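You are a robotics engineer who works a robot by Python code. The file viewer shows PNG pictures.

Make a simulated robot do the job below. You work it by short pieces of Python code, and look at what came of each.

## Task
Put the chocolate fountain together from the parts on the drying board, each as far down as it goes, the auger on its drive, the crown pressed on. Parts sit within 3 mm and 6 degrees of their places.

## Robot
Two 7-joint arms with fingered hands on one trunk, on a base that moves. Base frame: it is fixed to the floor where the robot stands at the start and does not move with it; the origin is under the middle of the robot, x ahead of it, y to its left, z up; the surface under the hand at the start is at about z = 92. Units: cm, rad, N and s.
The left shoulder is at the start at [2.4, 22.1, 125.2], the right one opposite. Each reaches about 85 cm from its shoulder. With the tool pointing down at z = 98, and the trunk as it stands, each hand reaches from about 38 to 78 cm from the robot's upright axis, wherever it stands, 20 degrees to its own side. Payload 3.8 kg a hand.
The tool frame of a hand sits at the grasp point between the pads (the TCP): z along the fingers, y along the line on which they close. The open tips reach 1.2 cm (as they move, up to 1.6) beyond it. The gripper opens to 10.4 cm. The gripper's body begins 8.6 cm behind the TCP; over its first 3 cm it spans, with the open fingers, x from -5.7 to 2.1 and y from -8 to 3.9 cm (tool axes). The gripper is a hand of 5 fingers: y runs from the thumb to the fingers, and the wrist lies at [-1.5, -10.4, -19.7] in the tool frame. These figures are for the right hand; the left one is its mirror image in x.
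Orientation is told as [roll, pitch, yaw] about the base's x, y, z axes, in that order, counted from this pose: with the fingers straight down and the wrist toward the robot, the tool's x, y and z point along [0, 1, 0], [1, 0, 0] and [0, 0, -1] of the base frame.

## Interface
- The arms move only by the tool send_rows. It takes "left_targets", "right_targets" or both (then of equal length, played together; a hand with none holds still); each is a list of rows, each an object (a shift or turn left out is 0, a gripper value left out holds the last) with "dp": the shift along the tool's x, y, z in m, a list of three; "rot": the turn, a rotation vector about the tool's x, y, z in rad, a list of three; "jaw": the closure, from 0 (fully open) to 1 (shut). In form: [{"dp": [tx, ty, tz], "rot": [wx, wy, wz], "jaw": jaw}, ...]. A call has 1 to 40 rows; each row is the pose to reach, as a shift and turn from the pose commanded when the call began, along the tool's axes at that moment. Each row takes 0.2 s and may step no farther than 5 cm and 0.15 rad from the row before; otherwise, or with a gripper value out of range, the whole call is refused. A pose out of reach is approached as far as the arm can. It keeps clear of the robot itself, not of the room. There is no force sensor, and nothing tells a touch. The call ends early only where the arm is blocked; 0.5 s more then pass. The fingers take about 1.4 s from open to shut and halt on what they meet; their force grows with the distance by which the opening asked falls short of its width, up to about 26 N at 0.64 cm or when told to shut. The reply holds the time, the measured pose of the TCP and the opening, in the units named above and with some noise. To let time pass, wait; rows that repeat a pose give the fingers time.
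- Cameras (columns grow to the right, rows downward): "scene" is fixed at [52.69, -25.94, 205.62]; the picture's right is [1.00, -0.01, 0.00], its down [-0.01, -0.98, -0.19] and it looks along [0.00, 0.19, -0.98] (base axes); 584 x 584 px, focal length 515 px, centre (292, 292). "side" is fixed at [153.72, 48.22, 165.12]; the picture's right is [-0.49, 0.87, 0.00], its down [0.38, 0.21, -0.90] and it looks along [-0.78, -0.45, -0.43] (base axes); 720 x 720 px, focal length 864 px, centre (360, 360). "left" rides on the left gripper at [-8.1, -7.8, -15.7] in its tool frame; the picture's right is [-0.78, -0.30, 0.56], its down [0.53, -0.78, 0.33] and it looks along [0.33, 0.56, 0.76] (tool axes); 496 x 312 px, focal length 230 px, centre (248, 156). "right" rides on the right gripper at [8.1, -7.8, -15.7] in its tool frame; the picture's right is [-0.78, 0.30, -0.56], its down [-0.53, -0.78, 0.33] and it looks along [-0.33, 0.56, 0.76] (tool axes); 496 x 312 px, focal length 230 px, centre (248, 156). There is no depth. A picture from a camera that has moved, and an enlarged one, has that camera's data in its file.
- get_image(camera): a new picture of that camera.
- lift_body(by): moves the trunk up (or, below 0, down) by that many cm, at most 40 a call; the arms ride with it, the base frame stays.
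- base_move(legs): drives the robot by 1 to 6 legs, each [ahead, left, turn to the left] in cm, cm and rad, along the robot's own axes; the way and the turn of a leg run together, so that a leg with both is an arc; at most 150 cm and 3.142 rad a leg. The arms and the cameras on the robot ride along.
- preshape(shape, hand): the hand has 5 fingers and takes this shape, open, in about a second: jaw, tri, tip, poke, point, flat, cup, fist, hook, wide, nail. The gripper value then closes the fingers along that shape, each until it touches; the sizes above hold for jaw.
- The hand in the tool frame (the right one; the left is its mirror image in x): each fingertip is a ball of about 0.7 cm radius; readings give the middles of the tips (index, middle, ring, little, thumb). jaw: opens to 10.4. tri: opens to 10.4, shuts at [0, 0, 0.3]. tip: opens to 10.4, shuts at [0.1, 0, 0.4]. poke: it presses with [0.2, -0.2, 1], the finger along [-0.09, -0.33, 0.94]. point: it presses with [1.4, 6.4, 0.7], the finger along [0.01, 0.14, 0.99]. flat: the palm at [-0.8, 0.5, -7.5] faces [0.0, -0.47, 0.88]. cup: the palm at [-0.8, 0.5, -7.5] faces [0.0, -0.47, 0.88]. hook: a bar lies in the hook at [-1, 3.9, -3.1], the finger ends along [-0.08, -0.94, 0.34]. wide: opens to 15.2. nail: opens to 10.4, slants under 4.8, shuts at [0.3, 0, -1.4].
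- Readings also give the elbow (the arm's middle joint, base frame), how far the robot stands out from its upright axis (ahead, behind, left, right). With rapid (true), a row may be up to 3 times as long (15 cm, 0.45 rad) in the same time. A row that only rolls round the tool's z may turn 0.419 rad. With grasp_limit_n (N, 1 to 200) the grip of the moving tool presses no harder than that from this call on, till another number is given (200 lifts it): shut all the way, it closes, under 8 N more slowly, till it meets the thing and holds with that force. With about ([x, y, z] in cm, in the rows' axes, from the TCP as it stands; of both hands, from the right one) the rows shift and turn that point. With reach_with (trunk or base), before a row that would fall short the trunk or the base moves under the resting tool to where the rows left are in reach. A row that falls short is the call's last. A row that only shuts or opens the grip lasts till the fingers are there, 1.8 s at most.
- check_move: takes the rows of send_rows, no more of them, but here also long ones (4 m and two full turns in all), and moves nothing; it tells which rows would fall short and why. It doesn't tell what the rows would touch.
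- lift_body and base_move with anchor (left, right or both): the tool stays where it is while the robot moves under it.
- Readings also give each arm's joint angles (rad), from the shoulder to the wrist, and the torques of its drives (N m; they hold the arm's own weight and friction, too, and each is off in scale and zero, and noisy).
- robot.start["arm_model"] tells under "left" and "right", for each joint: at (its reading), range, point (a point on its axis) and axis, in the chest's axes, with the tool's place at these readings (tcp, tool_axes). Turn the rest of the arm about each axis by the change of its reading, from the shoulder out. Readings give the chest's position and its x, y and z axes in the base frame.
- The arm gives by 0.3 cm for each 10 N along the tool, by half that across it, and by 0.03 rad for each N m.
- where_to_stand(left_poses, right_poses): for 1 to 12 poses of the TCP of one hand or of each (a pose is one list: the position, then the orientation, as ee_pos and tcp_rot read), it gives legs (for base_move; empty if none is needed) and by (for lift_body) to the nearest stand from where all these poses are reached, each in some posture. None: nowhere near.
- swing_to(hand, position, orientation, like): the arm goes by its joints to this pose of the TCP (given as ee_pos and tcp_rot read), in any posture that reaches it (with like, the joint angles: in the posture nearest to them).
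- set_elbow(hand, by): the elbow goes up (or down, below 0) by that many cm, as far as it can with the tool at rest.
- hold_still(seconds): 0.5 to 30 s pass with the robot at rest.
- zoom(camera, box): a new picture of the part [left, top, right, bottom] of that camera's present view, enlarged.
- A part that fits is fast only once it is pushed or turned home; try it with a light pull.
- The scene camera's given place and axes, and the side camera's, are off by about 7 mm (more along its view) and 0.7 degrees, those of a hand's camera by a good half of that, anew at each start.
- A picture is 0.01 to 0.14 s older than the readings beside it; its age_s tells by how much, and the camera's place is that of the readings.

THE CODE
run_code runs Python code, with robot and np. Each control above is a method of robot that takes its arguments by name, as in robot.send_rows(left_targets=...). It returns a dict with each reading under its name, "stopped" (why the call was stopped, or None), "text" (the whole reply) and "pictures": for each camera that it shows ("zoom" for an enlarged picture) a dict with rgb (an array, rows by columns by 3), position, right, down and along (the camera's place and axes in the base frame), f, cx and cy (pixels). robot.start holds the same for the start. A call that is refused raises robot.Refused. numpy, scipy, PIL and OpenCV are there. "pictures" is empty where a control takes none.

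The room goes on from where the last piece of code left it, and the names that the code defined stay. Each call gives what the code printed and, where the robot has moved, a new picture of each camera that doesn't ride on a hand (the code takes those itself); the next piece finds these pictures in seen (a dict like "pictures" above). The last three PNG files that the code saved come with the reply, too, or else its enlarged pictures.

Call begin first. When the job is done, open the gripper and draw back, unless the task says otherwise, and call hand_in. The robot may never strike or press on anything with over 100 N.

Request:
begin()

```text
The code runs in /workdir/runs/start0.
t: 0.0
left_ee_pos: [52.41, 12.43, 119.17]
left_tcp_rot: [0.0, -0.001, -0.001]
left_finger_gap: 10.39
left_shape: jaw
left_fingertips: [[-0.64, 5.82, 0.3], [1.1, 5.93, 0.41], [2.76, 6.04, -0.01], [4.32, 5.63, -1.83], [-0.01, -5.97, 0.19]]
left_joint angles: [1.307, 0.572, -0.782, 1.829, 0.845, -1.843, 0.831]
left_joint torques: [13.23, 2.01, 5.94, 1.18, -0.89, 0.55, 0.02]
left_elbow: [27.46, 36.33, 119.01]
right_ee_pos: [44.03, -28.03, 129.14]
right_tcp_rot: [0.0, 0.0, 0.0]
right_finger_gap: 10.37
right_shape: jaw
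right_fingertips: [[0.59, 5.83, 0.35], [-1.11, 5.91, 0.41], [-2.76, 5.93, -0.01], [-4.37, 5.71, -1.88], [0.01, -5.91, 0.31]]
right_joint angles: [1.457, 1.045, -0.602, 1.943, -1.85, 1.911, -2.48]
right_joint torques: [11.22, 1.27, 4.83, 0.33, -0.48, -0.41, 0.15]
right_elbow: [18.7, -46.48, 124.75]
trunk travel left (down, up): [-32.5, 13.1]
robot x, y, heading: [0.15, 0.05, 0.003]
stands out: [59.9, 31.6, 44.0, 54.4]
chest position: [-1.65, 0.04, 125.31]
chest axes: [[0.9989, 0.0, -0.0472], [0.0, 1.0, 0.0], [0.0472, 0.0, 0.9989]]
at 0 s; pictures: scene, side
```

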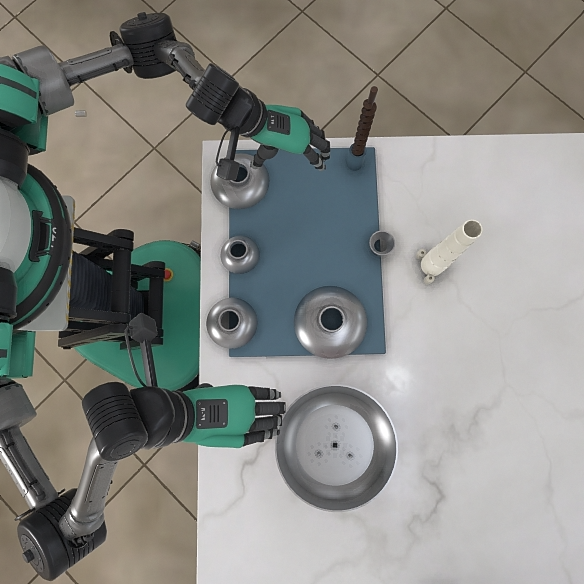

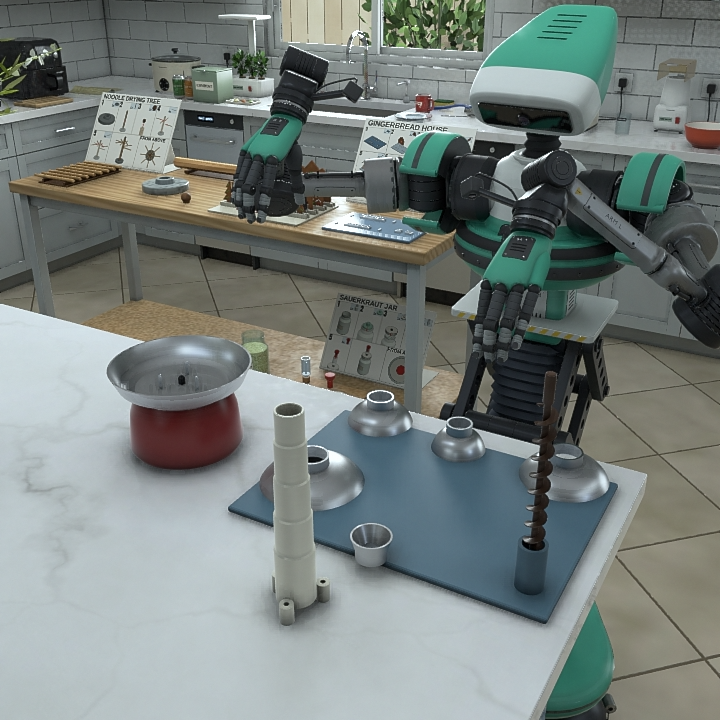

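```python
from PIL import Image
import json
print(robot.start.keys())
print(robot.start['arm_model'])
def save(p,name):
    Image.fromarray(np.asarray(p['rgb']).astype(np.uint8)).save(name)
r=robot.zoom(camera='scene',box=[265,375,405,515]); save(r['pictures']['zoom'],'a.png'); print({k:v for k,v in r['pictures']['zoom'].items() if k!='rgb'})
r=robot.zoom(camera='side',box=[95,315,265,485]); save(r['pictures']['zoom'],'b.png')
r=robot.zoom(camera='side',box=[200,380,460,640]); save(r['pictures']['zoom'],'c.png')
```

```text
dict_keys(['stopped', 'text', 't', 'left_ee_pos', 'left_tcp_rot', 'left_finger_gap', 'left_shape', 'left_fingertips', 'left_joint angles', 'left_joint torques', 'left_elbow', 'right_ee_pos', 'right_tcp_rot', 'right_finger_gap', 'right_shape', 'right_fingertips', 'right_joint angles', 'right_joint torques', 'right_elbow', 'trunk travel left (down, up)', 'robot x, y, heading', 'stands out', 'chest position', 'chest axes', 'pictures', 'arm_model'])
{'left': {'at': [1.30655, 0.57334, -0.78208, 1.8298, 0.84509, -1.84289, 0.83095], 'range': [[-1.15192, 2.96706], [-0.40143, 2.56563], [-2.56563, 2.56563], [0.03491, 2.51327], [-2.86234, 2.86234], [-2.00713, 2.00713], [-3.00197, 3.00197]], 'point': [[3.97, 15.21, 0.02], [3.97, 22.12, 0.02], [11.08, 26.87, -1.9], [29.29, 36.2, -4.65], [35.47, 29.84, 1.69], [42.79, 13.98, 15.56], [46.3, 13.98, 11.33]], 'axis': [[0.0, -1.0, 0.0], [0.2609, 0.0, 0.9654], [-0.811, -0.5424, 0.2192], [0.1876, -0.596, -0.7808], [-0.3279, 0.7113, -0.6217], [-0.5682, -0.6743, -0.4717], [-0.6388, 0.0001, 0.7693]], 'slides': [False, False, False, False, False, False, False], 'tcp': [54.15, 12.47, -3.65], 'tool_axes': [[-0.0001, 1.0, -0.0002], [0.9989, 0.0001, 0.0472], [0.0472, -0.0002, -0.9989]]}, 'right': {'at': [1.45665, 1.04493, -0.60266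, 1.94308, -1.84987, 1.91044, -2.47959], 'range': [[-1.15192, 2.96706], [-0.40143, 2.56563], [-2.56563, 2.56563], [0.03491, 2.51327], [-2.86234, 2.86234], [-2.00713, 2.00713], [-3.00197, 3.00197]], 'point': [[3.97, -15.2, 0.03], [3.97, -22.1, 0.03], [8.34, -29.68, -0.47], [20.25, -46.52, 0.62], [26.02, -42.51, 8.96], [34.04, -29.58, 25.27], [37.55, -29.59, 21.04]], 'axis': [[0.0, -1.0, 0.0], [-0.1136, 0.0, -0.9935], [0.4988, -0.8649, -0.057], [-0.6435, -0.4136, 0.6441], [0.3594, 0.5797, 0.7313], [-0.4723, 0.7889, -0.3931], [0.6391, -0.0007, -0.7691]], 'slides': [False, False, False, False, False, False, False], 'tcp': [45.41, -28.1, 6.06], 'tool_axes': [[0.0005, 1.0, -0.0004], [0.9989, -0.0005, 0.0475], [0.0475, -0.0004, -0.9989]]}}
{'position': array([ 52.69, -25.94, 205.62]), 'right': array([ 0.9999, -0.0116,  0.    ]), 'down': array([-0.0114, -0.9817, -0.1899]), 'along': array([ 0.0022,  0.1899, -0.9818]), 'f': 2149.1, 'cx': 112.6, 'cy': -346.2, 'age_s': 0.05}
at 0 s; pictures: a.png, b.png, c.png
```

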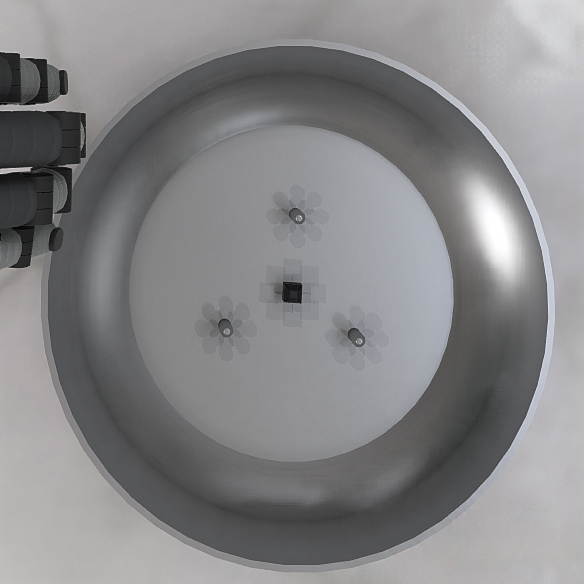

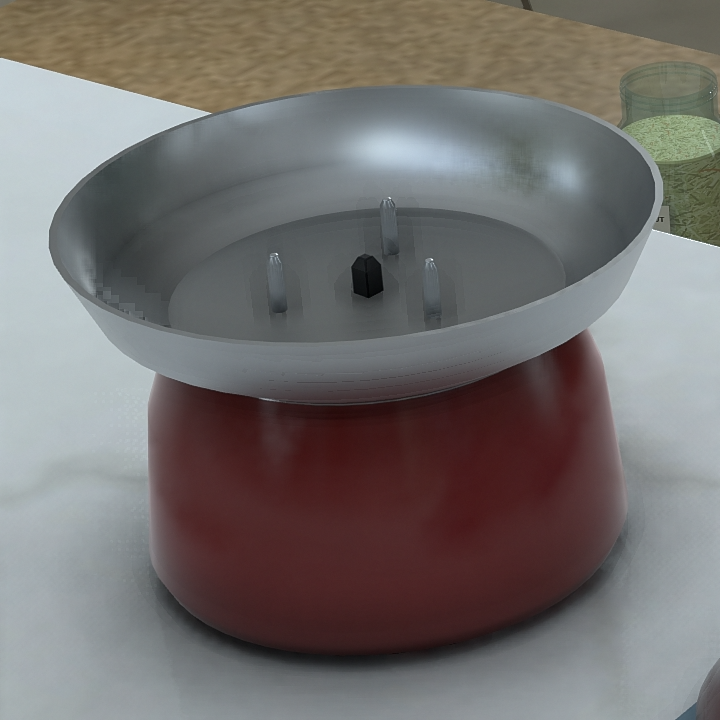

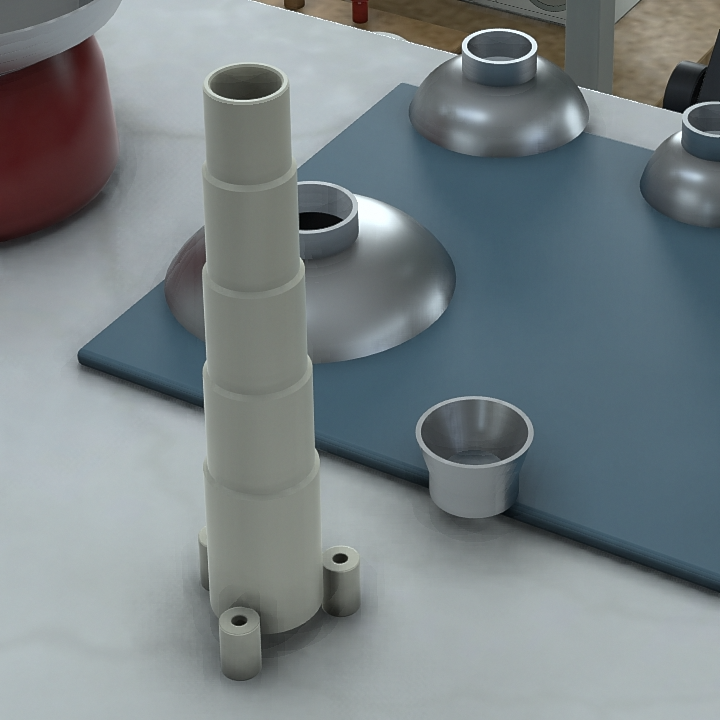

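```python
r=robot.zoom(camera='side',box=[420,360,670,610]); save(r['pictures']['zoom'],'a.png')
r=robot.zoom(camera='scene',box=[355,190,495,330]); save(r['pictures']['zoom'],'b.png')
r=robot.zoom(camera='scene',box=[190,70,400,280]); save(r['pictures']['zoom'],'c.png')
```

```text
at 0 s; pictures: a.png, b.png, c.png
```

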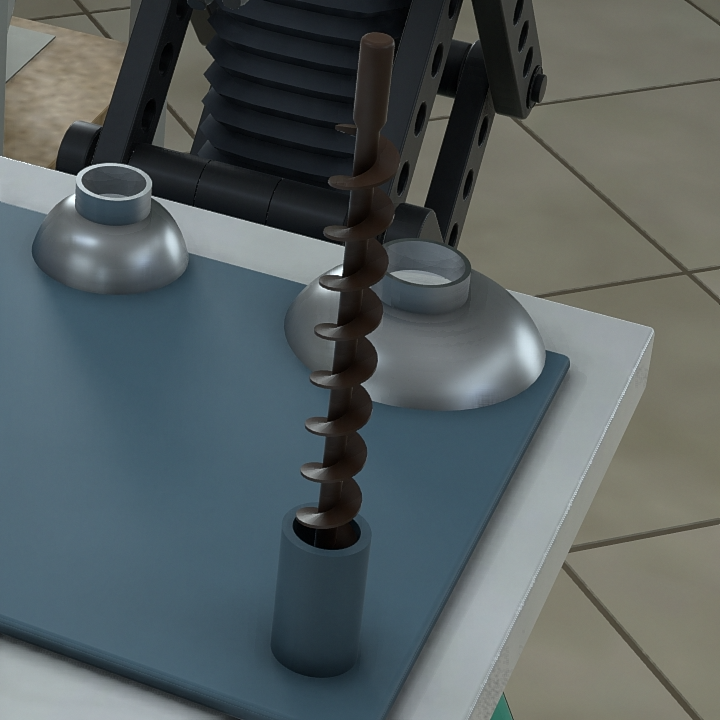

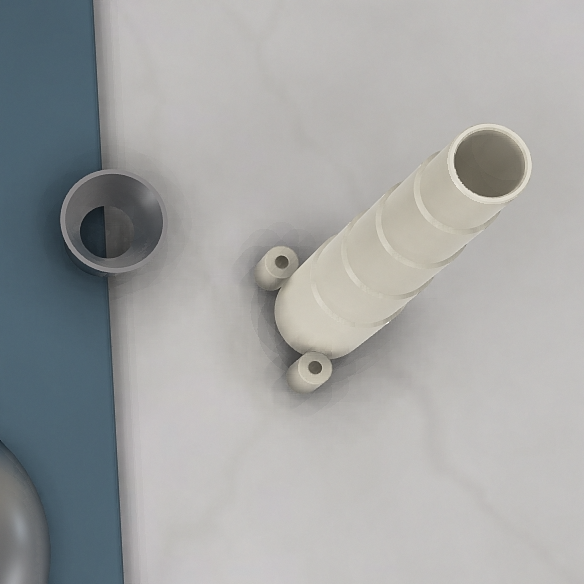

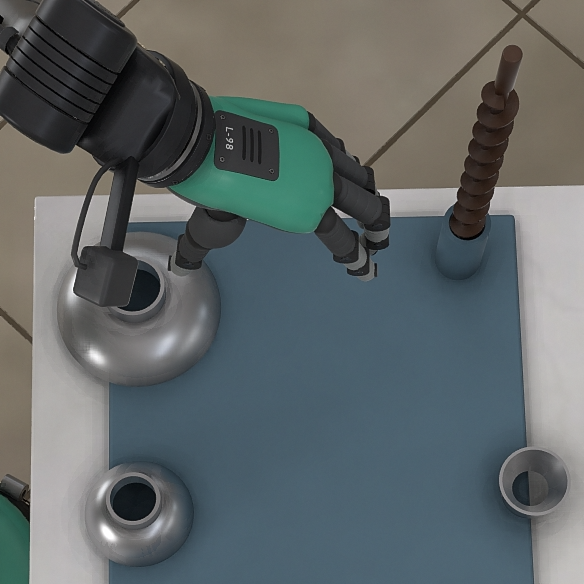

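```python
r=robot.get_image(camera='left'); save(r['pictures']['left'],'a.png'); print({k:v for k,v in r['pictures']['left'].items() if k!='rgb'})
r=robot.get_image(camera='right'); save(r['pictures']['right'],'b.png')
r=robot.zoom(camera='scene',box=[195,190,395,390]); save(r['pictures']['zoom'],'c.png')
```

```text
{'position': array([ 44.54,   4.32, 134.9 ]), 'right': array([-0.2978, -0.7758, -0.5564]), 'down': array([-0.7772,  0.5354, -0.3306]), 'along': array([ 0.5544,  0.3339, -0.7624]), 'f': 229.5, 'cx': 248.0, 'cy': 156.0, 'age_s': 0.035}
at 0 s; pictures: a.png, b.png, c.png
```

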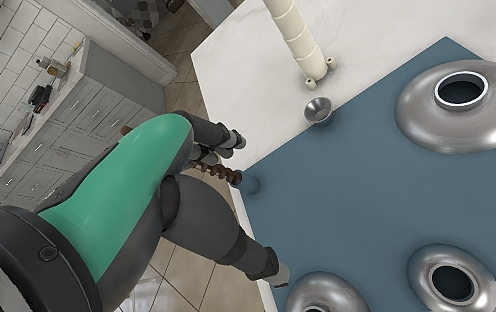

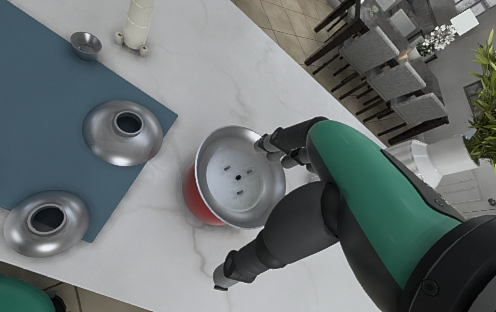

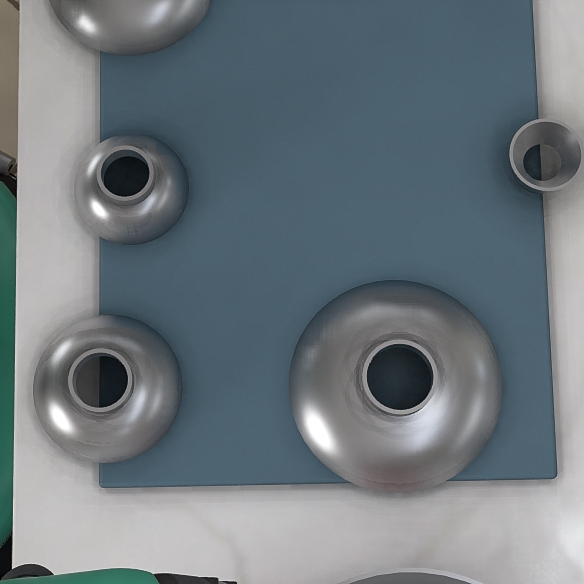

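```python
import time, cv2
from scipy.spatial.transform import Rotation as Rot
from scipy.optimize import least_squares
np.set_printoptions(precision=3,suppress=True,linewidth=160)
def ray(p,u,v):
    d=np.array(p['along'])+np.array(p['right'])*(u-p['cx'])/p['f']+np.array(p['down'])*(v-p['cy'])/p['f']
    return np.array(p['position'],float),d/np.linalg.norm(d)
def proj(p,X):
    d=np.asarray(X,float)-np.array(p['position'])
    z=d@np.array(p['along'])
    return np.stack([p['cx']+p['f']*(d@np.array(p['right']))/z,p['cy']+p['f']*(d@np.array(p['down']))/z],-1)
def tri(obs):
    A=np.zeros((3,3));b=np.zeros(3);rs=[]
    for p,u,v in obs:
        o,d=ray(p,u,v);M=np.eye(3)-np.outer(d,d);A+=M;b+=M@o;rs.append((o,M))
    X=np.linalg.solve(A,b)
    return X,np.array([np.linalg.norm(M@(X-o)) for o,M in rs])
def onz(p,u,v,z):
    o,d=ray(p,u,v);return o+d*(z-o[2])/d[2]
S0=robot.start['pictures']['scene'];D0=robot.start['pictures']['side']
def zs(box,u,v,N): 
    return box[0]+u*(box[2]-box[0])/N, box[1]+v*(box[3]-box[1])/N
def T2(a,b): return tri([(S0,*a),(D0,*b)])
bs=[265,375,405,515];bd=[95,315,265,485]
print('drive top',T2(zs(bs,292,293,584),zs(bd,367,258,720)))
print('pinA',T2(zs(bs,298,218,584),zs(bd,432,259,720)))
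print('pinB',T2(zs(bs,226,331,584),zs(bd,389,198,720)))
print('pinC',T2(zs(bs,359,341,584),zs(bd,275,254,720)))
print('bowl rim',T2(zs(bs,298,306,584),zs(bd,356,214,720)))
bs=[355,190,495,330];bd=[200,380,460,640]
print('tower top',T2(zs(bs,490,164,584),zs(bd,247,83,720)))
print('foot1',T2(zs(bs,282,262,584),zs(bd,340,558,720)))
print('crown',T2(zs(bs,114,221,584),zs(bd,474,432,720)))
bs=[195,190,395,390]
print('tier1',T2(zs(bs,399,376,584),zs(bd,314,207,720)))
print('tier3',T2(zs(bs,100,380,584),zs(bd,499,46,720)))
bd=[420,360,670,610]
print('tier4',T2(zs(bs,125,171,584),zs(bd,113,182,720)))
bs=[190,70,400,280]
print('tier2',T2(zs(bs,135,284,584),zs(bd,420,262,720)))
print('auger top',T2(zs(bs,512,54,584),zs(bd,377,39,720)))
print('holder top',T2(zs(bs,468,222,584),zs(bd,327,527,720)))
print(robot.start['text'])
```

```text
drive top (array([ 61.096, -36.464, 103.59 ]), array([0.507, 0.507]))
pinA (array([ 61.371, -33.068, 104.524]), array([0.488, 0.488]))
pinB (array([ 57.975, -37.974, 104.417]), array([0.47, 0.47]))
pinC (array([ 63.944, -38.43 , 104.501]), array([0.426, 0.426]))
bowl rim (array([ 61.17 , -36.804, 105.37 ]), array([0.445, 0.445]))
tower top (array([ 84.985,   0.972, 119.248]), array([0.723, 0.723]))
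foot1 (array([82.562,  3.372, 94.737]), array([0.821, 0.821]))
crown (array([73.429,  5.184, 96.334]), array([0.904, 0.904]))
tier1 (array([ 61.671, -11.388,  97.106]), array([0.669, 0.669]))
tier3 (array([ 40.026, -11.607,  96.893]), array([0.898, 0.898]))
tier4 (array([41.829,  3.822, 97.17 ]), array([1.11, 1.11]))
tier2 (array([41.892, 21.223, 97.52 ]), array([1.232, 1.232]))
auger top (array([ 68.271,  25.154, 122.864]), array([1.203, 1.203]))
holder top (array([68.452, 25.27 , 99.754]), array([1.14, 1.14]))
t: 0.0
left_ee_pos: [52.41, 12.43, 119.17]
left_tcp_rot: [0.0, -0.001, -0.001]
left_finger_gap: 10.39
left_shape: jaw
left_fingertips: [[-0.64, 5.82, 0.3], [1.1, 5.93, 0.41], [2.76, 6.04, -0.01], [4.32, 5.63, -1.83], [-0.01, -5.97, 0.19]]
left_joint angles: [1.307, 0.572, -0.782, 1.829, 0.845, -1.843, 0.831]
left_joint torques: [13.23, 2.01, 5.94, 1.18, -0.89, 0.55, 0.02]
left_elbow: [27.46, 36.33, 119.01]
right_ee_pos: [44.03, -28.03, 129.14]
right_tcp_rot: [0.0, 0.0, 0.0]
right_finger_gap: 10.37
right_shape: jaw
right_fingertips: [[0.59, 5.83, 0.35], [-1.11, 5.91, 0.41], [-2.76, 5.93, -0.01], [-4.37, 5.71, -1.88], [0.01, -5.91, 0.31]]
right_joint angles: [1.457, 1.045, -0.602, 1.943, -1.85, 1.911, -2.48]
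right_joint torques: [11.22, 1.27, 4.83, 0.33, -0.48, -0.41, 0.15]
right_elbow: [18.7, -46.48, 124.75]
trunk travel left (down, up): [-32.5, 13.1]
robot x, y, heading: [0.15, 0.05, 0.003]
stands out: [59.9, 31.6, 44.0, 54.4]
chest position: [-1.65, 0.04, 125.31]
chest axes: [[0.9989, 0.0, -0.0472], [0.0, 1.0, 0.0], [0.0472, 0.0, 0.9989]]
at 0 s; pictures: none, as the robot has not moved
```

```python
R0=np.array([[0,1,0],[1,0,0],[0,0,-1]],float).T
def rpy2R(r): return Rot.from_euler('xyz',r).as_matrix()@R0
def R2rpy(R): return Rot.from_matrix(R@R0.T).as_euler('xyz')
def Rx(a): return Rot.from_euler('x',a,degrees=True).as_matrix()
def Ry(a): return Rot.from_euler('y',a,degrees=True).as_matrix()
def Rz(a): return Rot.from_euler('z',a,degrees=True).as_matrix()
def pose(r,h): return np.array(r[h+'_ee_pos'],float),rpy2R(r[h+'_tcp_rot'])
rs=[robot.get_image(camera='right') for i in range(6)]
print(rs[0].keys())
for r in rs:
    p=r['pictures']['right']
    print(r.get('right_ee_pos'),r.get('right_tcp_rot'),p['position'],p['along'],p['right'],r.get('t'))
print(rs[0]['text'])
for sh in ['tip','tri','nail','jaw']:
    r=robot.preshape(shape=sh,hand='right')
    print(sh,r['right_fingertips'],r['right_finger_gap'])
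    z=robot.zoom(camera='side',box=[190,60,370,240]); save(z['pictures']['zoom'],f'sh_{sh}.png') if sh!='jaw' else None
print(r['text'])
```

```text
dict_keys(['stopped', 'text', 'taken', 'pictures'])
None None [ 36.27 -19.99 144.93] [ 0.557 -0.335 -0.76 ] [ 0.295 -0.776  0.558] None
None None [ 36.27 -19.99 144.93] [ 0.557 -0.335 -0.76 ] [ 0.295 -0.776  0.558] None
None None [ 36.27 -19.99 144.93] [ 0.557 -0.335 -0.76 ] [ 0.295 -0.776  0.558] None
None None [ 36.27 -19.99 144.93] [ 0.557 -0.335 -0.76 ] [ 0.295 -0.776  0.558] None
None None [ 36.27 -19.99 144.93] [ 0.557 -0.335 -0.76 ] [ 0.295 -0.776  0.558] None
None None [ 36.27 -19.99 144.93] [ 0.557 -0.335 -0.76 ] [ 0.295 -0.776  0.558] None
taken
tip [[0.09, 5.82, 0.34], [-0.91, -0.34, -4.26], [-2.49, -0.75, -5.02], [-3.66, -0.9, -5.45], [0.01, -5.91, 0.31]] 10.31
tri [[0.89, 5.9, 0.3], [-0.89, 5.27, 0.37], [-2.51, -0.63, -5.48], [-3.61, -0.78, -6.1], [0.03, -6.02, 0.2]] 9.92
nail [[0.04, 5.76, 0.25], [-0.9, -0.45, -4.21], [-2.51, -0.63, -5.48], [-3.61, -0.78, -6.1], [0.04, -5.86, 0.21]] 10.18
jaw [[0.52, 5.64, 0.41], [-1.05, 5.37, 0.36], [-2.82, 5.34, 0.07], [-4.27, 4.67, -1.55], [-0.02, -6.05, 0.22]] 10.01
t: 3.6
left_ee_pos: [52.41, 12.43, 119.17]
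left_tcp_rot: [0.0, -0.001, -0.001]
left_finger_gap: 10.39
left_shape: jaw
left_fingertips: [[-0.64, 5.82, 0.3], [1.1, 5.93, 0.41], [2.76, 6.04, -0.01], [4.32, 5.63, -1.83], [-0.01, -5.97, 0.19]]
left_joint angles: [1.307, 0.572, -0.782, 1.829, 0.845, -1.843, 0.831]
left_joint torques: [13.05, 1.79, 5.75, 1.16, -0.88, 0.57, -0.01]
left_elbow: [27.46, 36.33, 119.01]
right_ee_pos: [44.03, -28.03, 129.13]
right_tcp_rot: [0.0, 0.0, 0.0]
right_finger_gap: 10.01
right_shape: jaw
right_fingertips: [[0.52, 5.64, 0.41], [-1.05, 5.37, 0.36], [-2.82, 5.34, 0.07], [-4.27, 4.67, -1.55], [-0.02, -6.05, 0.22]]
right_joint angles: [1.457, 1.045, -0.602, 1.943, -1.85, 1.911, -2.48]
right_joint torques: [11.26, 1.16, 5.46, 0.21, -0.45, -0.51, 0.13]
right_elbow: [18.7, -46.48, 124.75]
trunk travel left (down, up): [-32.5, 13.1]
robot x, y, heading: [0.15, 0.05, 0.003]
stands out: [59.9, 31.6, 44.0, 54.4]
chest position: [-1.65, 0.04, 125.31]
chest axes: [[0.9989, 0.0, -0.0473], [0.0, 1.0, 0.0001], [0.0473, -0.0001, 0.9989]]
at 4 s; pictures: scene, side, sh_tip.png, sh_tri.png, sh_nail.png
```

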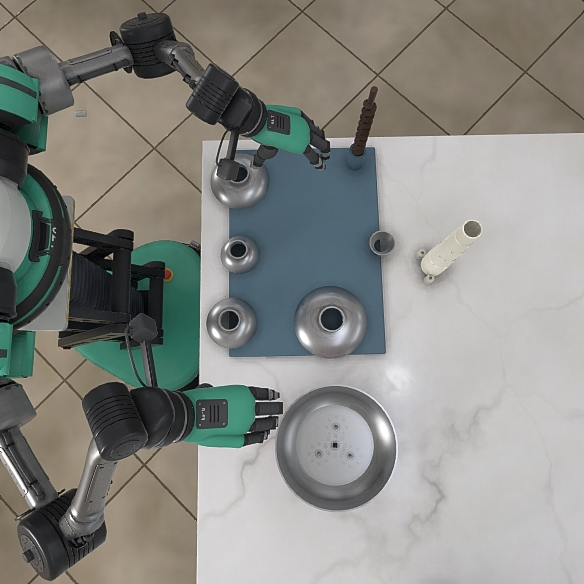

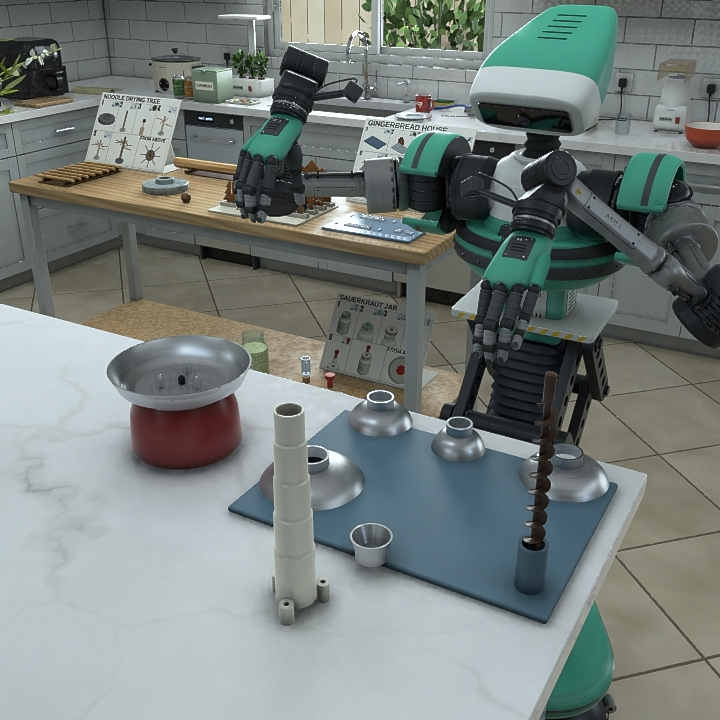

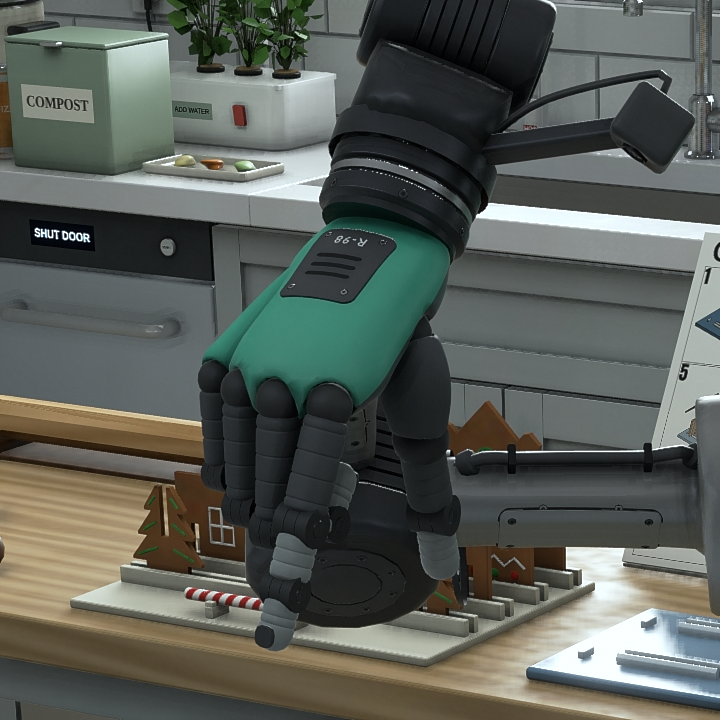

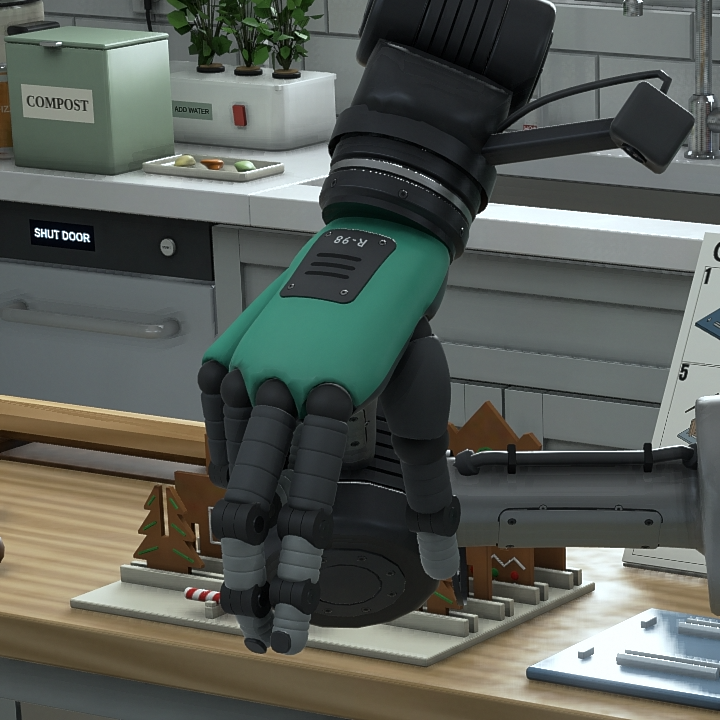

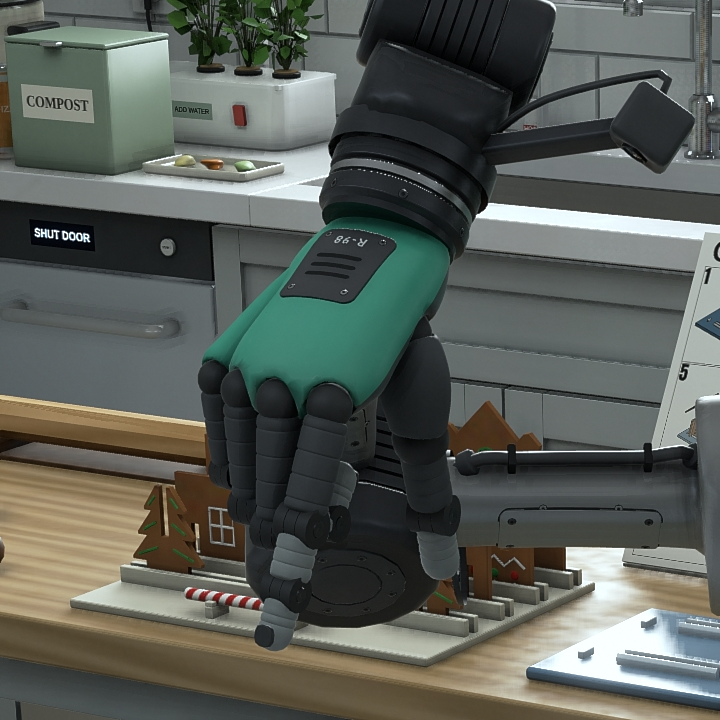

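```python
LAST=r
def upd(r):
    global LAST
    if 'right_ee_pos' in r: LAST=r
    return r
def cur(h): return pose(LAST,h)
def mkrows(p0,Ra,wps,step=2.5,rstep=0.1,jaw=None):
    rows=[];pp,Rp=p0,Ra
    for p1,R1 in wps:
        rv=Rot.from_matrix(Rp.T@R1).as_rotvec()
        n=max(1,int(np.ceil(max(np.linalg.norm(p1-pp)/step,np.linalg.norm(rv)/rstep)-1e-6)))
        for i in range(1,n+1):
            s=i/n;p=pp+(p1-pp)*s;R=Rp@Rot.from_rotvec(rv*s).as_matrix()
            row={'dp':(Ra.T@(p-p0)/100).tolist(),'rot':Rot.from_matrix(Ra.T@R).as_rotvec().tolist()}
            if jaw is not None: row['jaw']=float(jaw)
            rows.append(row)
        pp,Rp=p1,R1
    return rows
def st(h,r=None):
    r=r or LAST
    print(h,'pos',r[h+'_ee_pos'],'rpy',r[h+'_tcp_rot'],'gap',r[h+'_finger_gap'],'q',r[h+'_joint angles'],'elb',r[h+'_elbow'],'stopped',r['stopped'])
def go(h,p,R=None,step=2.5,rstep=0.1,jaw=None,via=[],quiet=False,**kw):
    p0,Ra=cur(h)
    if R is None: R=Ra
    rows=mkrows(p0,Ra,[(np.array(a,float),b) for a,b in via]+[(np.array(p,float),R)],step,rstep,jaw)
    assert len(rows)<=40,len(rows)
    r=upd(robot.send_rows(**{h+'_targets':rows},**kw))
    p1,R1=cur(h)
    e=np.linalg.norm(p1-p);er=np.linalg.norm(Rot.from_matrix(R1.T@R).as_rotvec())
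    if not quiet or e>0.5 or r['stopped']: st(h);print('  err',p1-np.array(p),round(er,4))
    return r
def chk(h,p,R,via=[],frm=None):
    p0,Ra=cur(h)
    rows=mkrows(p0,Ra,[(np.array(a,float),b) for a,b in via]+[(np.array(p,float),R)],4.9,0.149)
    if len(rows)>40: rows=mkrows(p0,Ra,[(np.array(a,float),b) for a,b in via]+[(np.array(p,float),R)],12,0.4)
    r=robot.check_move(**{h+'_targets':rows});return r
CAMT={}
for h in ['left','right']:
    pic=robot.get_image(camera=h)['pictures'][h];p,R=cur(h)
    CAMT[h]=(R.T@(np.array(pic['position'])-p),R.T@np.array([pic['right'],pic['down'],pic['along']]).T)
    print(CAMT[h])
def lookpose(h,T,R,d,uv=None):
    c,Rc=CAMT[h]
    if uv is None: uv=(200,120) if h=='right' else (296,120)
    v=np.array([(uv[0]-248)/229.5,(uv[1]-156)/229.5,1]);v/=np.linalg.norm(v)
    return np.array(T)-d*(R@Rc@v)-R@c
cands=[]
for rpy,T,d in [((0,0,0),(61,-30,100),42),((0,-0.4,0.6),(61,-25,100),48),((0.6,-0.3,0.9),(61,-25,100),45),((-0.5,-0.2,0),(61,-25,100),45),((0,0,1.3),(61,-15,100),45),((0.7,0,0.3),(61,-15,100),45),((0,-0.3,-0.6),(61,-30,100),45)]:
    R=rpy2R(rpy);p=lookpose('right',T,R,d)
    r=chk('right',p,R);print(rpy,p,r['text'][:300]);cands.append((p,R))
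print(r.keys())
```

```text
(array([ -8.118,  -7.846, -15.738]), array([[-0.776,  0.535,  0.334],
       [-0.298, -0.778,  0.553],
       [ 0.556,  0.33 ,  0.763]]))
(array([  8.03,  -7.76, -15.79]), array([[-0.776, -0.535, -0.334],
       [ 0.296, -0.776,  0.557],
       [-0.558,  0.333,  0.76 ]]))
(0, 0, 0) [ 43.702 -34.446 117.725] every row is in reach
right fingertips at the last pose, as now bent (base frame): [[49.3, -34.0, 117.5], [49.0, -35.6, 117.5], [49.0, -37.3, 117.8], [48.4, -38.8, 119.4], [37.7, -34.5, 117.7]]
(0, -0.4, 0.6) [ 40.115 -44.054 112.606] right hand would fall short: row 3, 4, 5 (row 3: joint 7 at its end (1 is at the shoulder); short by 2.9 cm and 0.087 rad; another posture of the arm reaches the last pose; with reach_with the robot looks for a place from which the rows are in reach)
right fingertips at the last pose, as now bent (b
(0.6, -0.3, 0.9) [ 58.657 -51.791 107.963] right hand would fall short: row 3, 4, 5, 6, 7, 8 (row 3: joint 7 at its end (1 is at the shoulder); short by 2.4 cm and 0.087 rad; no clear posture reaches the last pose from here; it does with the base 14.1 cm ahead and -14.1 to the left; with reach_with the robot looks for a place from which the 
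(-0.5, -0.2, 0) [ 38.386 -19.031 115.481] every row is in reach
right fingertips at the last pose, as now bent (base frame): [[44.0, -18.9, 116.2], [43.6, -20.3, 116.9], [43.3, -21.6, 117.9], [42.3, -22.2, 119.9], [32.6, -19.2, 114.3]]
(0, 0, 1.3) [ 59.931 -34.513 120.119] right hand would fall short: row 4, 5, 6, 7, 8, 9 (row 4: joint 7 at its end (1 is at the shoulder); short by 2.3 cm and 0.157 rad; the last pose is in reach with the trunk moved by 5.0 cm; with reach_with the robot looks for a place from which the rows are in reach)
right fingertips at the last pos
(0.7, 0, 0.3) [ 47.542 -36.084 112.689] right hand would fall short: row 6 (row 6: joint 7 at its end (1 is at the shoulder); short by 1.7 cm and 0.07 rad; another posture of the arm reaches the last pose; with reach_with the robot looks for a place from which the rows are in reach)
right fingertips at the last pose, as now bent (base fra
(0, -0.3, -0.6) [ 38.677 -19.804 113.58 ] every row is in reach
right fingertips at the last pose, as now bent (base frame): [[43.5, -22.6, 115.0], [42.3, -23.7, 114.9], [41.3, -25.1, 115.2], [39.6, -25.7, 116.6], [34.0, -16.7, 111.8]]
dict_keys(['stopped', 'text', 'every row is in reach', 'right fingertips at the last pose, as now bent (base frame)', 'pictures'])
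at 4 s; pictures: scene, side
```

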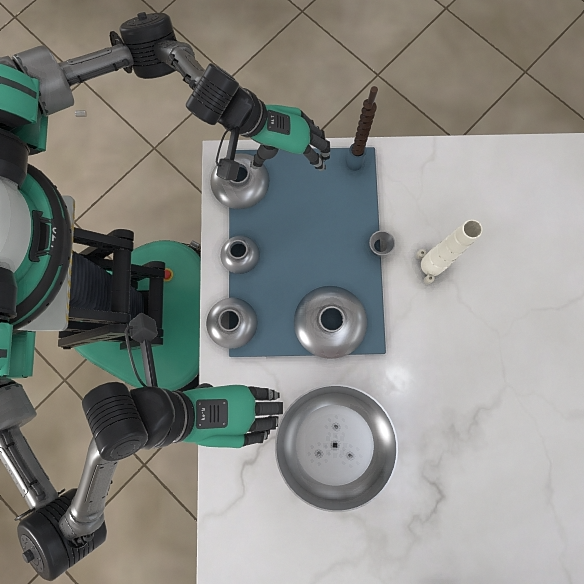

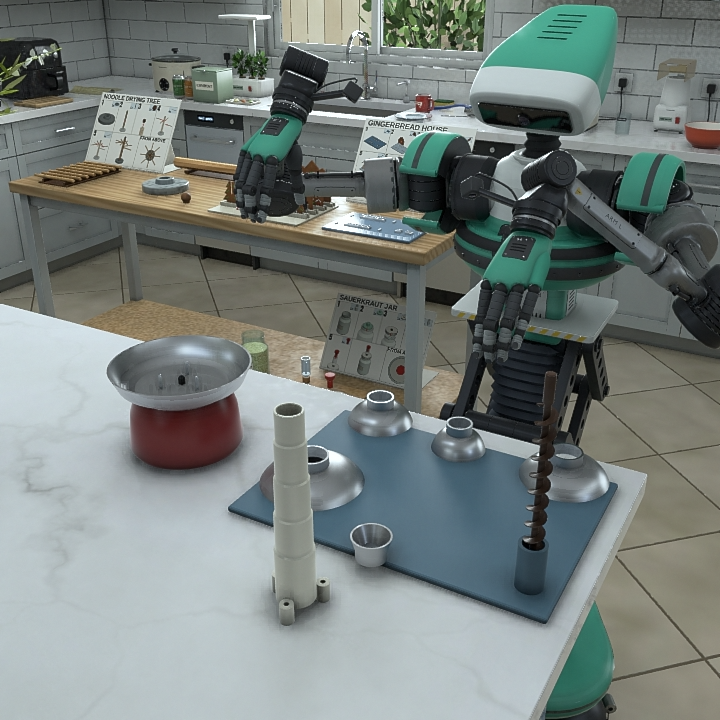

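```python
AM=robot.start['arm_model']
def chest(r=None):
    r=r or LAST
    return np.array(r['chest position'],float),np.array(r['chest axes'],float).T
def orth(M):
    U,_,V=np.linalg.svd(M);return U@V
ARM={h:dict(at=np.array(AM[h]['at']),lim=np.array(AM[h]['range']),pt=np.array(AM[h]['point']),ax=np.array(AM[h]['axis'])/np.linalg.norm(AM[h]['axis'],axis=1)[:,None],tcp=np.array(AM[h]['tcp']),R=orth(np.array(AM[h]['tool_axes']).T)) for h in ['left','right']}
def rod(a,t):
    K=np.array([[0,-a[2],a[1]],[a[2],0,-a[0]],[-a[1],a[0],0]]);return np.eye(3)+np.sin(t)*K+(1-np.cos(t))*K@K
def fk(h,q,ch=None,full=False):
    m=ARM[h];t,R=ch if ch is not None else chest();t=t.copy();R=R.copy();P=[];A=[]
    for i in range(7):
        P.append(R@m['pt'][i]+t);A.append(R@m['ax'][i])
        Ri=rod(m['ax'][i],q[i]-m['at'][i]);t=t+R@(m['pt'][i]-Ri@m['pt'][i]);R=R@Ri
    p=R@m['tcp']+t;Rt=R@m['R']
    return (p,Rt,np.array(P),np.array(A)) if full else (p,Rt)
def ik(h,p,R,q0,ch=None,it=80,center=0.02):
    m=ARM[h];q=np.array(q0,float);lo,hi=m['lim'].T;mid=(lo+hi)/2;half=(hi-lo)/2
    for k in range(it):
        pp,Rp,P,A=fk(h,q,ch,True)
        e=np.r_[(p-pp)/30,Rot.from_matrix(R@Rp.T).as_rotvec()]
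        J=np.vstack([np.cross(A,pp-P).T/30,A.T])
        Ji=J.T@np.linalg.inv(J@J.T+1e-3*np.eye(6))
        dq=Ji@e
        if k<it-8:
            s=(q-mid)/half;dq+=(np.eye(7)-Ji@J)@(-0.3*s**5/half)
        n=np.abs(dq).max()
        if n>0.3:dq*=0.3/n
        q=np.clip(q+dq,lo+0.01,hi-0.01)
    pp,Rp=fk(h,q,ch)
    return q,np.linalg.norm(p-pp),np.linalg.norm(Rot.from_matrix(R@Rp.T).as_rotvec()),np.minimum(q-lo,hi-q).min()
for h in ['left','right']:
    print(fk(h,LAST[h+'_joint angles'])[0],cur(h)[0])
QN=np.array([0.9,0.6,-0.5,1.5,0.8,-1.2,0.6])
for p,R in cands:
    q,e,er,mg=ik('right',p,R,QN);print(p,q,round(e,2),round(er,3),round(mg,2),fk('right',q,full=True)[2][3])
# tier grasp orientation: tool z tilted by a from the vertical, +x tilted up (right hand)
def Rtilt(h,yaw,a):
    s=1 if h=='right' else -1
    return Rz(yaw)@R0@Ry(s*a)
print(Rtilt('right',0,45))
```

```text
[ 52.274  12.463 119.124] [ 52.41  12.43 119.17]
[ 43.986 -28.08  129.244] [ 44.03 -28.03 129.13]
[ 43.702 -34.446 117.725] [ 0.875  1.48  -0.413  2.102  1.375 -1.419  0.573] 0.0 0.0 0.41 [  6.97  -51.038 124.548]
[ 40.115 -44.054 112.606] [-0.252  0.938  0.86   1.897  1.748 -1.343 -0.661] 0.0 0.0 0.62 [ -0.403 -46.937 109.804]
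[ 58.657 -51.791 107.963] [ 1.381  0.816 -0.282  0.345  1.424 -1.997 -1.142] 10.94 0.178 0.01 [ 23.016 -42.771 123.062]
[ 38.386 -19.031 115.481] [ 2.24   0.891 -1.901  2.493  1.056 -1.789  1.366] 0.0 0.0 0.02 [ 19.561 -43.023 136.329]
[ 59.931 -34.513 120.119] [ 1.808  0.456 -0.917  0.191  1.538 -1.83  -1.425] 0.14 0.003 0.16 [ 28.737 -32.83  132.06 ]
[ 47.542 -36.084 112.689] [ 0.565  1.185 -0.15   1.487  1.943 -1.394 -0.009] 0.0 0.0 0.61 [ 10.494 -48.957 116.698]
[ 38.677 -19.804 113.58 ] [ 2.188  0.946 -1.929  2.503  1.031 -1.855  2.042] 0.43 0.013 0.01 [ 19.15  -44.125 134.716]
[[ 0.     1.     0.   ]
 [ 0.707  0.     0.707]
 [ 0.707  0.    -0.707]]
at 4 s; pictures: none, as the robot has not moved
```

```python
def swing(h,p,R,like=None):
    kw={} if like is None else {'like':[float(x) for x in like]}
    r=upd(robot.swing_to(hand=h,position=[float(x) for x in p],orientation=R2rpy(R).tolist(),**kw));st(h);return r
p=np.array([46,-32,126.]);R=Rtilt('right',0,10)
q,e,er,mg=ik('right',p,R,QN);print(q,e,mg)
try:
    r=swing('right',p,R,q);print(r['text'])
except robot.Refused as ex: print(ex)
```

```text
[ 1.54   1.322 -0.875  1.876  1.53  -1.536  0.597] 3.117493601007525e-14 0.4706891274497138
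right pos [45.96, -32.0, 126.03] rpy [0.177, -0.002, 0.004] gap 10.31 q [1.504, 1.325, -0.845, 1.885, 1.527, -1.531, 0.595] elb [11.98, -49.88, 126.45] stopped None
t: 9.4
left_ee_pos: [52.4, 12.45, 119.19]
left_tcp_rot: [0.0, -0.001, -0.001]
left_finger_gap: 10.38
left_shape: jaw
left_fingertips: [[-0.64, 5.82, 0.3], [1.1, 5.93, 0.41], [2.76, 6.04, -0.01], [4.32, 5.63, -1.83], [-0.01, -5.97, 0.19]]
left_joint angles: [1.3, 0.572, -0.78, 1.831, 0.841, -1.843, 0.829]
left_joint torques: [13.21, 2.05, 6.0, 1.34, -0.87, 0.58, -0.04]
left_elbow: [27.46, 36.33, 119.01]
right_ee_pos: [45.96, -32.0, 126.03]
right_tcp_rot: [0.177, -0.002, 0.004]
right_finger_gap: 10.31
right_shape: jaw
right_fingertips: [[0.52, 5.64, 0.41], [-1.13, 5.92, 0.39], [-2.68, 5.91, 0.03], [-4.37, 5.51, -1.79], [-0.06, -5.96, 0.23]]
right_joint angles: [1.504, 1.325, -0.845, 1.885, 1.527, -1.531, 0.595]
right_joint torques: [9.33, 1.22, 6.6, 0.04, -0.16, 0.97, 0.09]
right_elbow: [11.98, -49.88, 126.45]
trunk travel left (down, up): [-32.5, 13.1]
robot x, y, heading: [0.15, 0.05, 0.003]
stands out: [59.9, 31.6, 43.9, 57.0]
chest position: [-1.68, 0.02, 125.54]
chest axes: [[0.9989, 0.0, -0.0461], [0.0, 1.0, 0.0], [0.0461, 0.0, 0.9989]]
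at 9 s; pictures: scene, side
```

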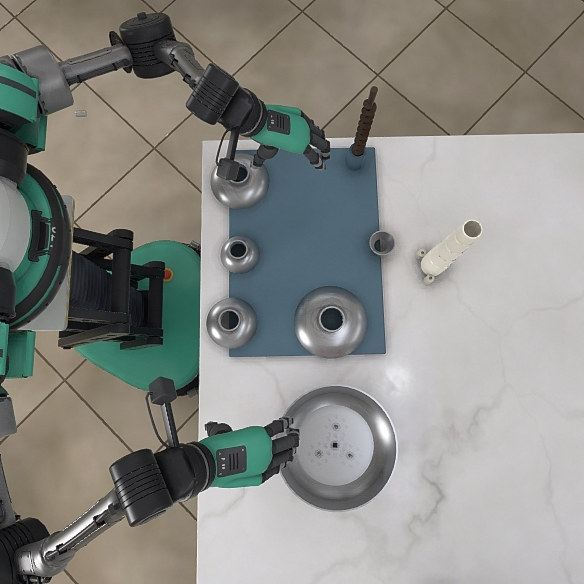

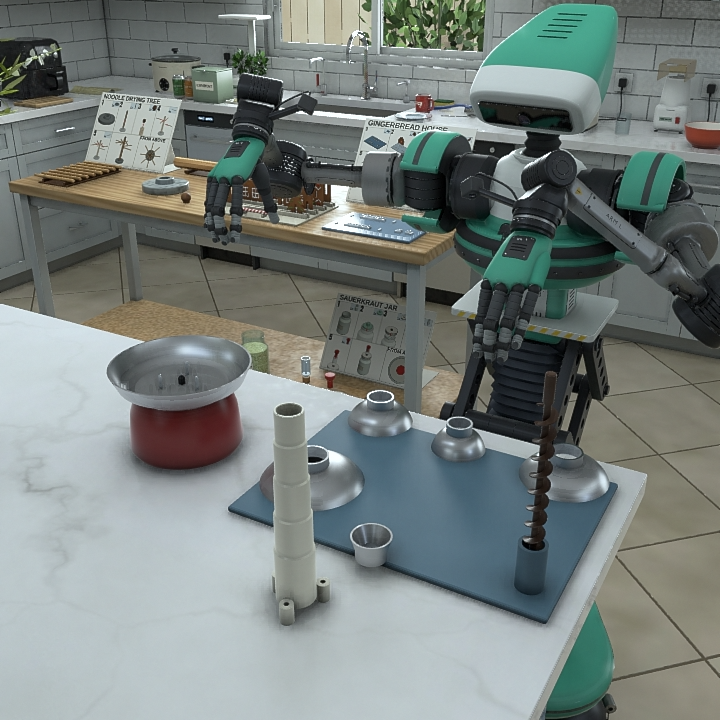

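```python
SIZE={'scene':(584,584),'side':(720,720),'left':(496,312),'right':(496,312)}
def mosaic(cam,n=4):
    W,H=SIZE[cam];img=np.zeros((H*n,W*n,3),np.uint8);first=None
    for j in range(n):
        for i in range(n):
            z=robot.zoom(camera=cam,box=[W*i//n,H*j//n,W*(i+1)//n,H*(j+1)//n])['pictures']['zoom']
            if first is None: first=z
            a=np.asarray(z['rgb']);assert a.shape[:2]==(H,W),a.shape
            img[H*j:H*(j+1),W*i:W*(i+1)]=a
    p={k:(np.array(v,float) if k in('position','right','down','along') else v) for k,v in first.items()};p['rgb']=img;p['cam']=cam
    if cam in('left','right'): p['hand']=cur(cam)
    return p
t0=time.time()
VIEWS=[]
m=mosaic('right');VIEWS.append(m);print({k:v for k,v in m.items() if k!='rgb'},time.time()-t0)
Image.fromarray(m['rgb']).resize((992,624)).save('a.png')
q=LAST['right_joint angles']
PL=[]
for rpy,T,d in [((0,-0.3,0.6),(58,-22,100),50),((0.7,0,0.3),(58,-15,100),48),((0.8,0,-0.5),(66,-12,100),45),((0,-0.3,-0.4),(66,-20,100),48),((0.3,-0.5,0.0),(75,-10,102),42),((0.2,0,1.0),(58,-15,100),45)]:
    R=rpy2R(rpy);p=lookpose('right',T,R,d)
    qq,e,er,mg=ik('right',p,R,q);P=fk('right',qq,full=True)[2]
    print(rpy,p,qq,round(e,2),round(mg,2),P[3],P[5]);PL.append((p,R))
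```

```text
{'position': array([ 38.18, -26.81, 142.91]), 'right': array([ 0.299, -0.861,  0.413]), 'down': array([-0.774, -0.471, -0.422]), 'along': array([ 0.558, -0.193, -0.807]), 'f': 918.0, 'cx': 992.0, 'cy': 624.0, 'age_s': 0.031, 'cam': 'right', 'hand': (array([ 45.96, -32.  , 126.03]), array([[-0.004,  1.   ,  0.001],
       [ 0.984,  0.004,  0.176],
       [ 0.176,  0.002, -0.984]]))} 11.26444697380066
(0, -0.3, 0.6) [ 36.842 -41.034 116.51 ] [ 1.76   2.006 -1.463  2.051  2.153 -1.009 -0.645] 0.0 0.46 [ -7.297 -49.806 124.326] [ 24.637 -51.199 132.261]
(0.7, 0, 0.3) [ 43.23  -37.9   114.685] [ 1.163  1.593 -1.03   1.592  2.385 -1.192 -0.181] 0.0 0.48 [  4.657 -51.334 125.925] [ 37.338 -54.222 128.801]
(0.8, 0, -0.5) [ 40.93  -18.076 111.012] [ 1.095  1.664 -1.132  2.503  0.715 -0.816  2.095] 5.04 0.01 [  2.856 -51.408 126.51 ] [ 26.61  -28.782 123.591]
(0, -0.3, -0.4) [ 39.97  -13.265 115.338] [ 2.216  0.781 -1.881  2.445  1.076 -1.735  1.985] 0.0 0.07 [ 21.552 -40.643 137.469] [ 24.825  -8.496 131.099]
(0.3, -0.5, 0.0) [ 52.331 -19.485 107.415] [ 0.915  1.316 -1.047  2.217  0.374 -0.687  1.385] 0.0 0.3 [ 10.767 -49.694 120.162] [ 34.343 -26.754 118.554]
(0.2, 0, 1.0) [ 54.506 -35.44  118.886] [ 1.668  0.907 -1.198  0.913  1.979 -1.67  -0.814] 0.0 0.34 [ 22.371 -43.384 127.505] [ 53.389 -47.144 137.916]
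at 9 s; pictures: a.png
```

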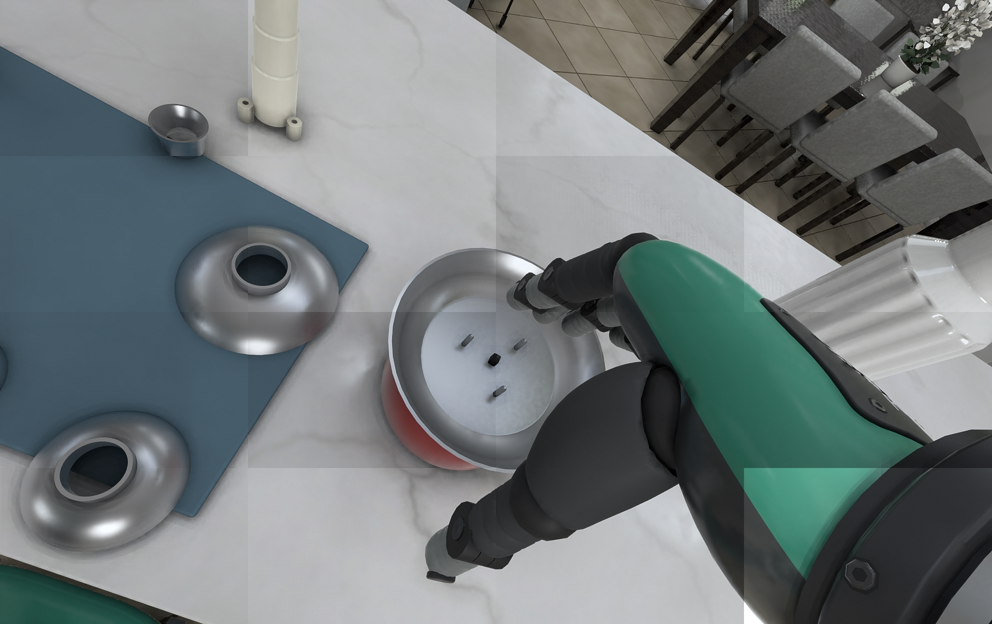

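```python
def okmove(h,p,R,via=[]):
    t=chk(h,p,R,via)['text']
    if not t.startswith('every row'): print('NOT OK',p,t[:260]);return False
    return True
seq=[(np.array([54.5,-35.4,119]),rpy2R((0.2,0,0.9))),(np.array([46,-38,116.]),rpy2R((0.7,0,0.3))),(np.array([55,-19,111.]),rpy2R((0.3,-0.5,0))),(np.array([50,-12,114.]),rpy2R((0.8,0,-0.5))),(np.array([47,-14,117.]),rpy2R((0,-0.3,-0.4)))]
for p,R in seq:
    if okmove('right',p,R):
        go('right',p,R);upd(robot.hold_still(seconds=0.5));VIEWS.append(mosaic('right'))
def sheet(ims,name,cols=2,w=744):
    ims=[Image.fromarray(i) for i in ims];h=int(w*ims[0].size[1]/ims[0].size[0]);rows=(len(ims)+cols-1)//cols
    S=Image.new('RGB',(cols*w,rows*h))
    for k,i in enumerate(ims): S.paste(i.resize((w,h),Image.LANCZOS),((k%cols)*w,(k//cols)*h))
    S.save(name)
sheet([v['rgb'] for v in VIEWS],'a.png')
```

```text
right pos [54.67, -35.43, 118.86] rpy [0.2, 0.0, 0.896] gap 10.31 q [1.485, 0.901, -0.862, 1.009, 1.763, -1.698, -0.667] elb [22.13, -43.74, 124.82] stopped None
  err [ 0.17 -0.03 -0.14] 0.004
right pos [45.78, -38.03, 116.11] rpy [0.701, 0.002, 0.295] gap 10.31 q [0.974, 1.464, -0.73, 1.489, 2.269, -1.278, -0.105] elb [7.93, -50.81, 124.12] stopped None
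  err [-0.22 -0.03  0.11] 0.0055
right pos [54.93, -18.92, 111.14] rpy [0.304, -0.502, -0.001] gap 10.31 q [0.897, 1.206, -0.88, 2.147, 0.557, -0.773, 1.183] elb [13.22, -48.97, 118.41] stopped None
  err [-0.07  0.08  0.14] 0.0041
right pos [49.94, -12.03, 113.97] rpy [0.804, 0.002, -0.496] gap 10.31 q [0.902, 1.047, -0.764, 2.286, 0.714, -1.203, 1.864] elb [16.17, -46.23, 116.03] stopped None
  err [-0.06 -0.03 -0.03] 0.006
right pos [47.06, -14.04, 117.06] rpy [0.002, -0.3, -0.402] gap 10.31 q [1.429, 0.731, -1.127, 2.217, 0.627, -2.002, 1.457] elb [25.72, -39.55, 121.75] stopped None
  err [ 0.06 -0.04  0.06] 0.0024
at 23 s; pictures: scene, side, a.png
```

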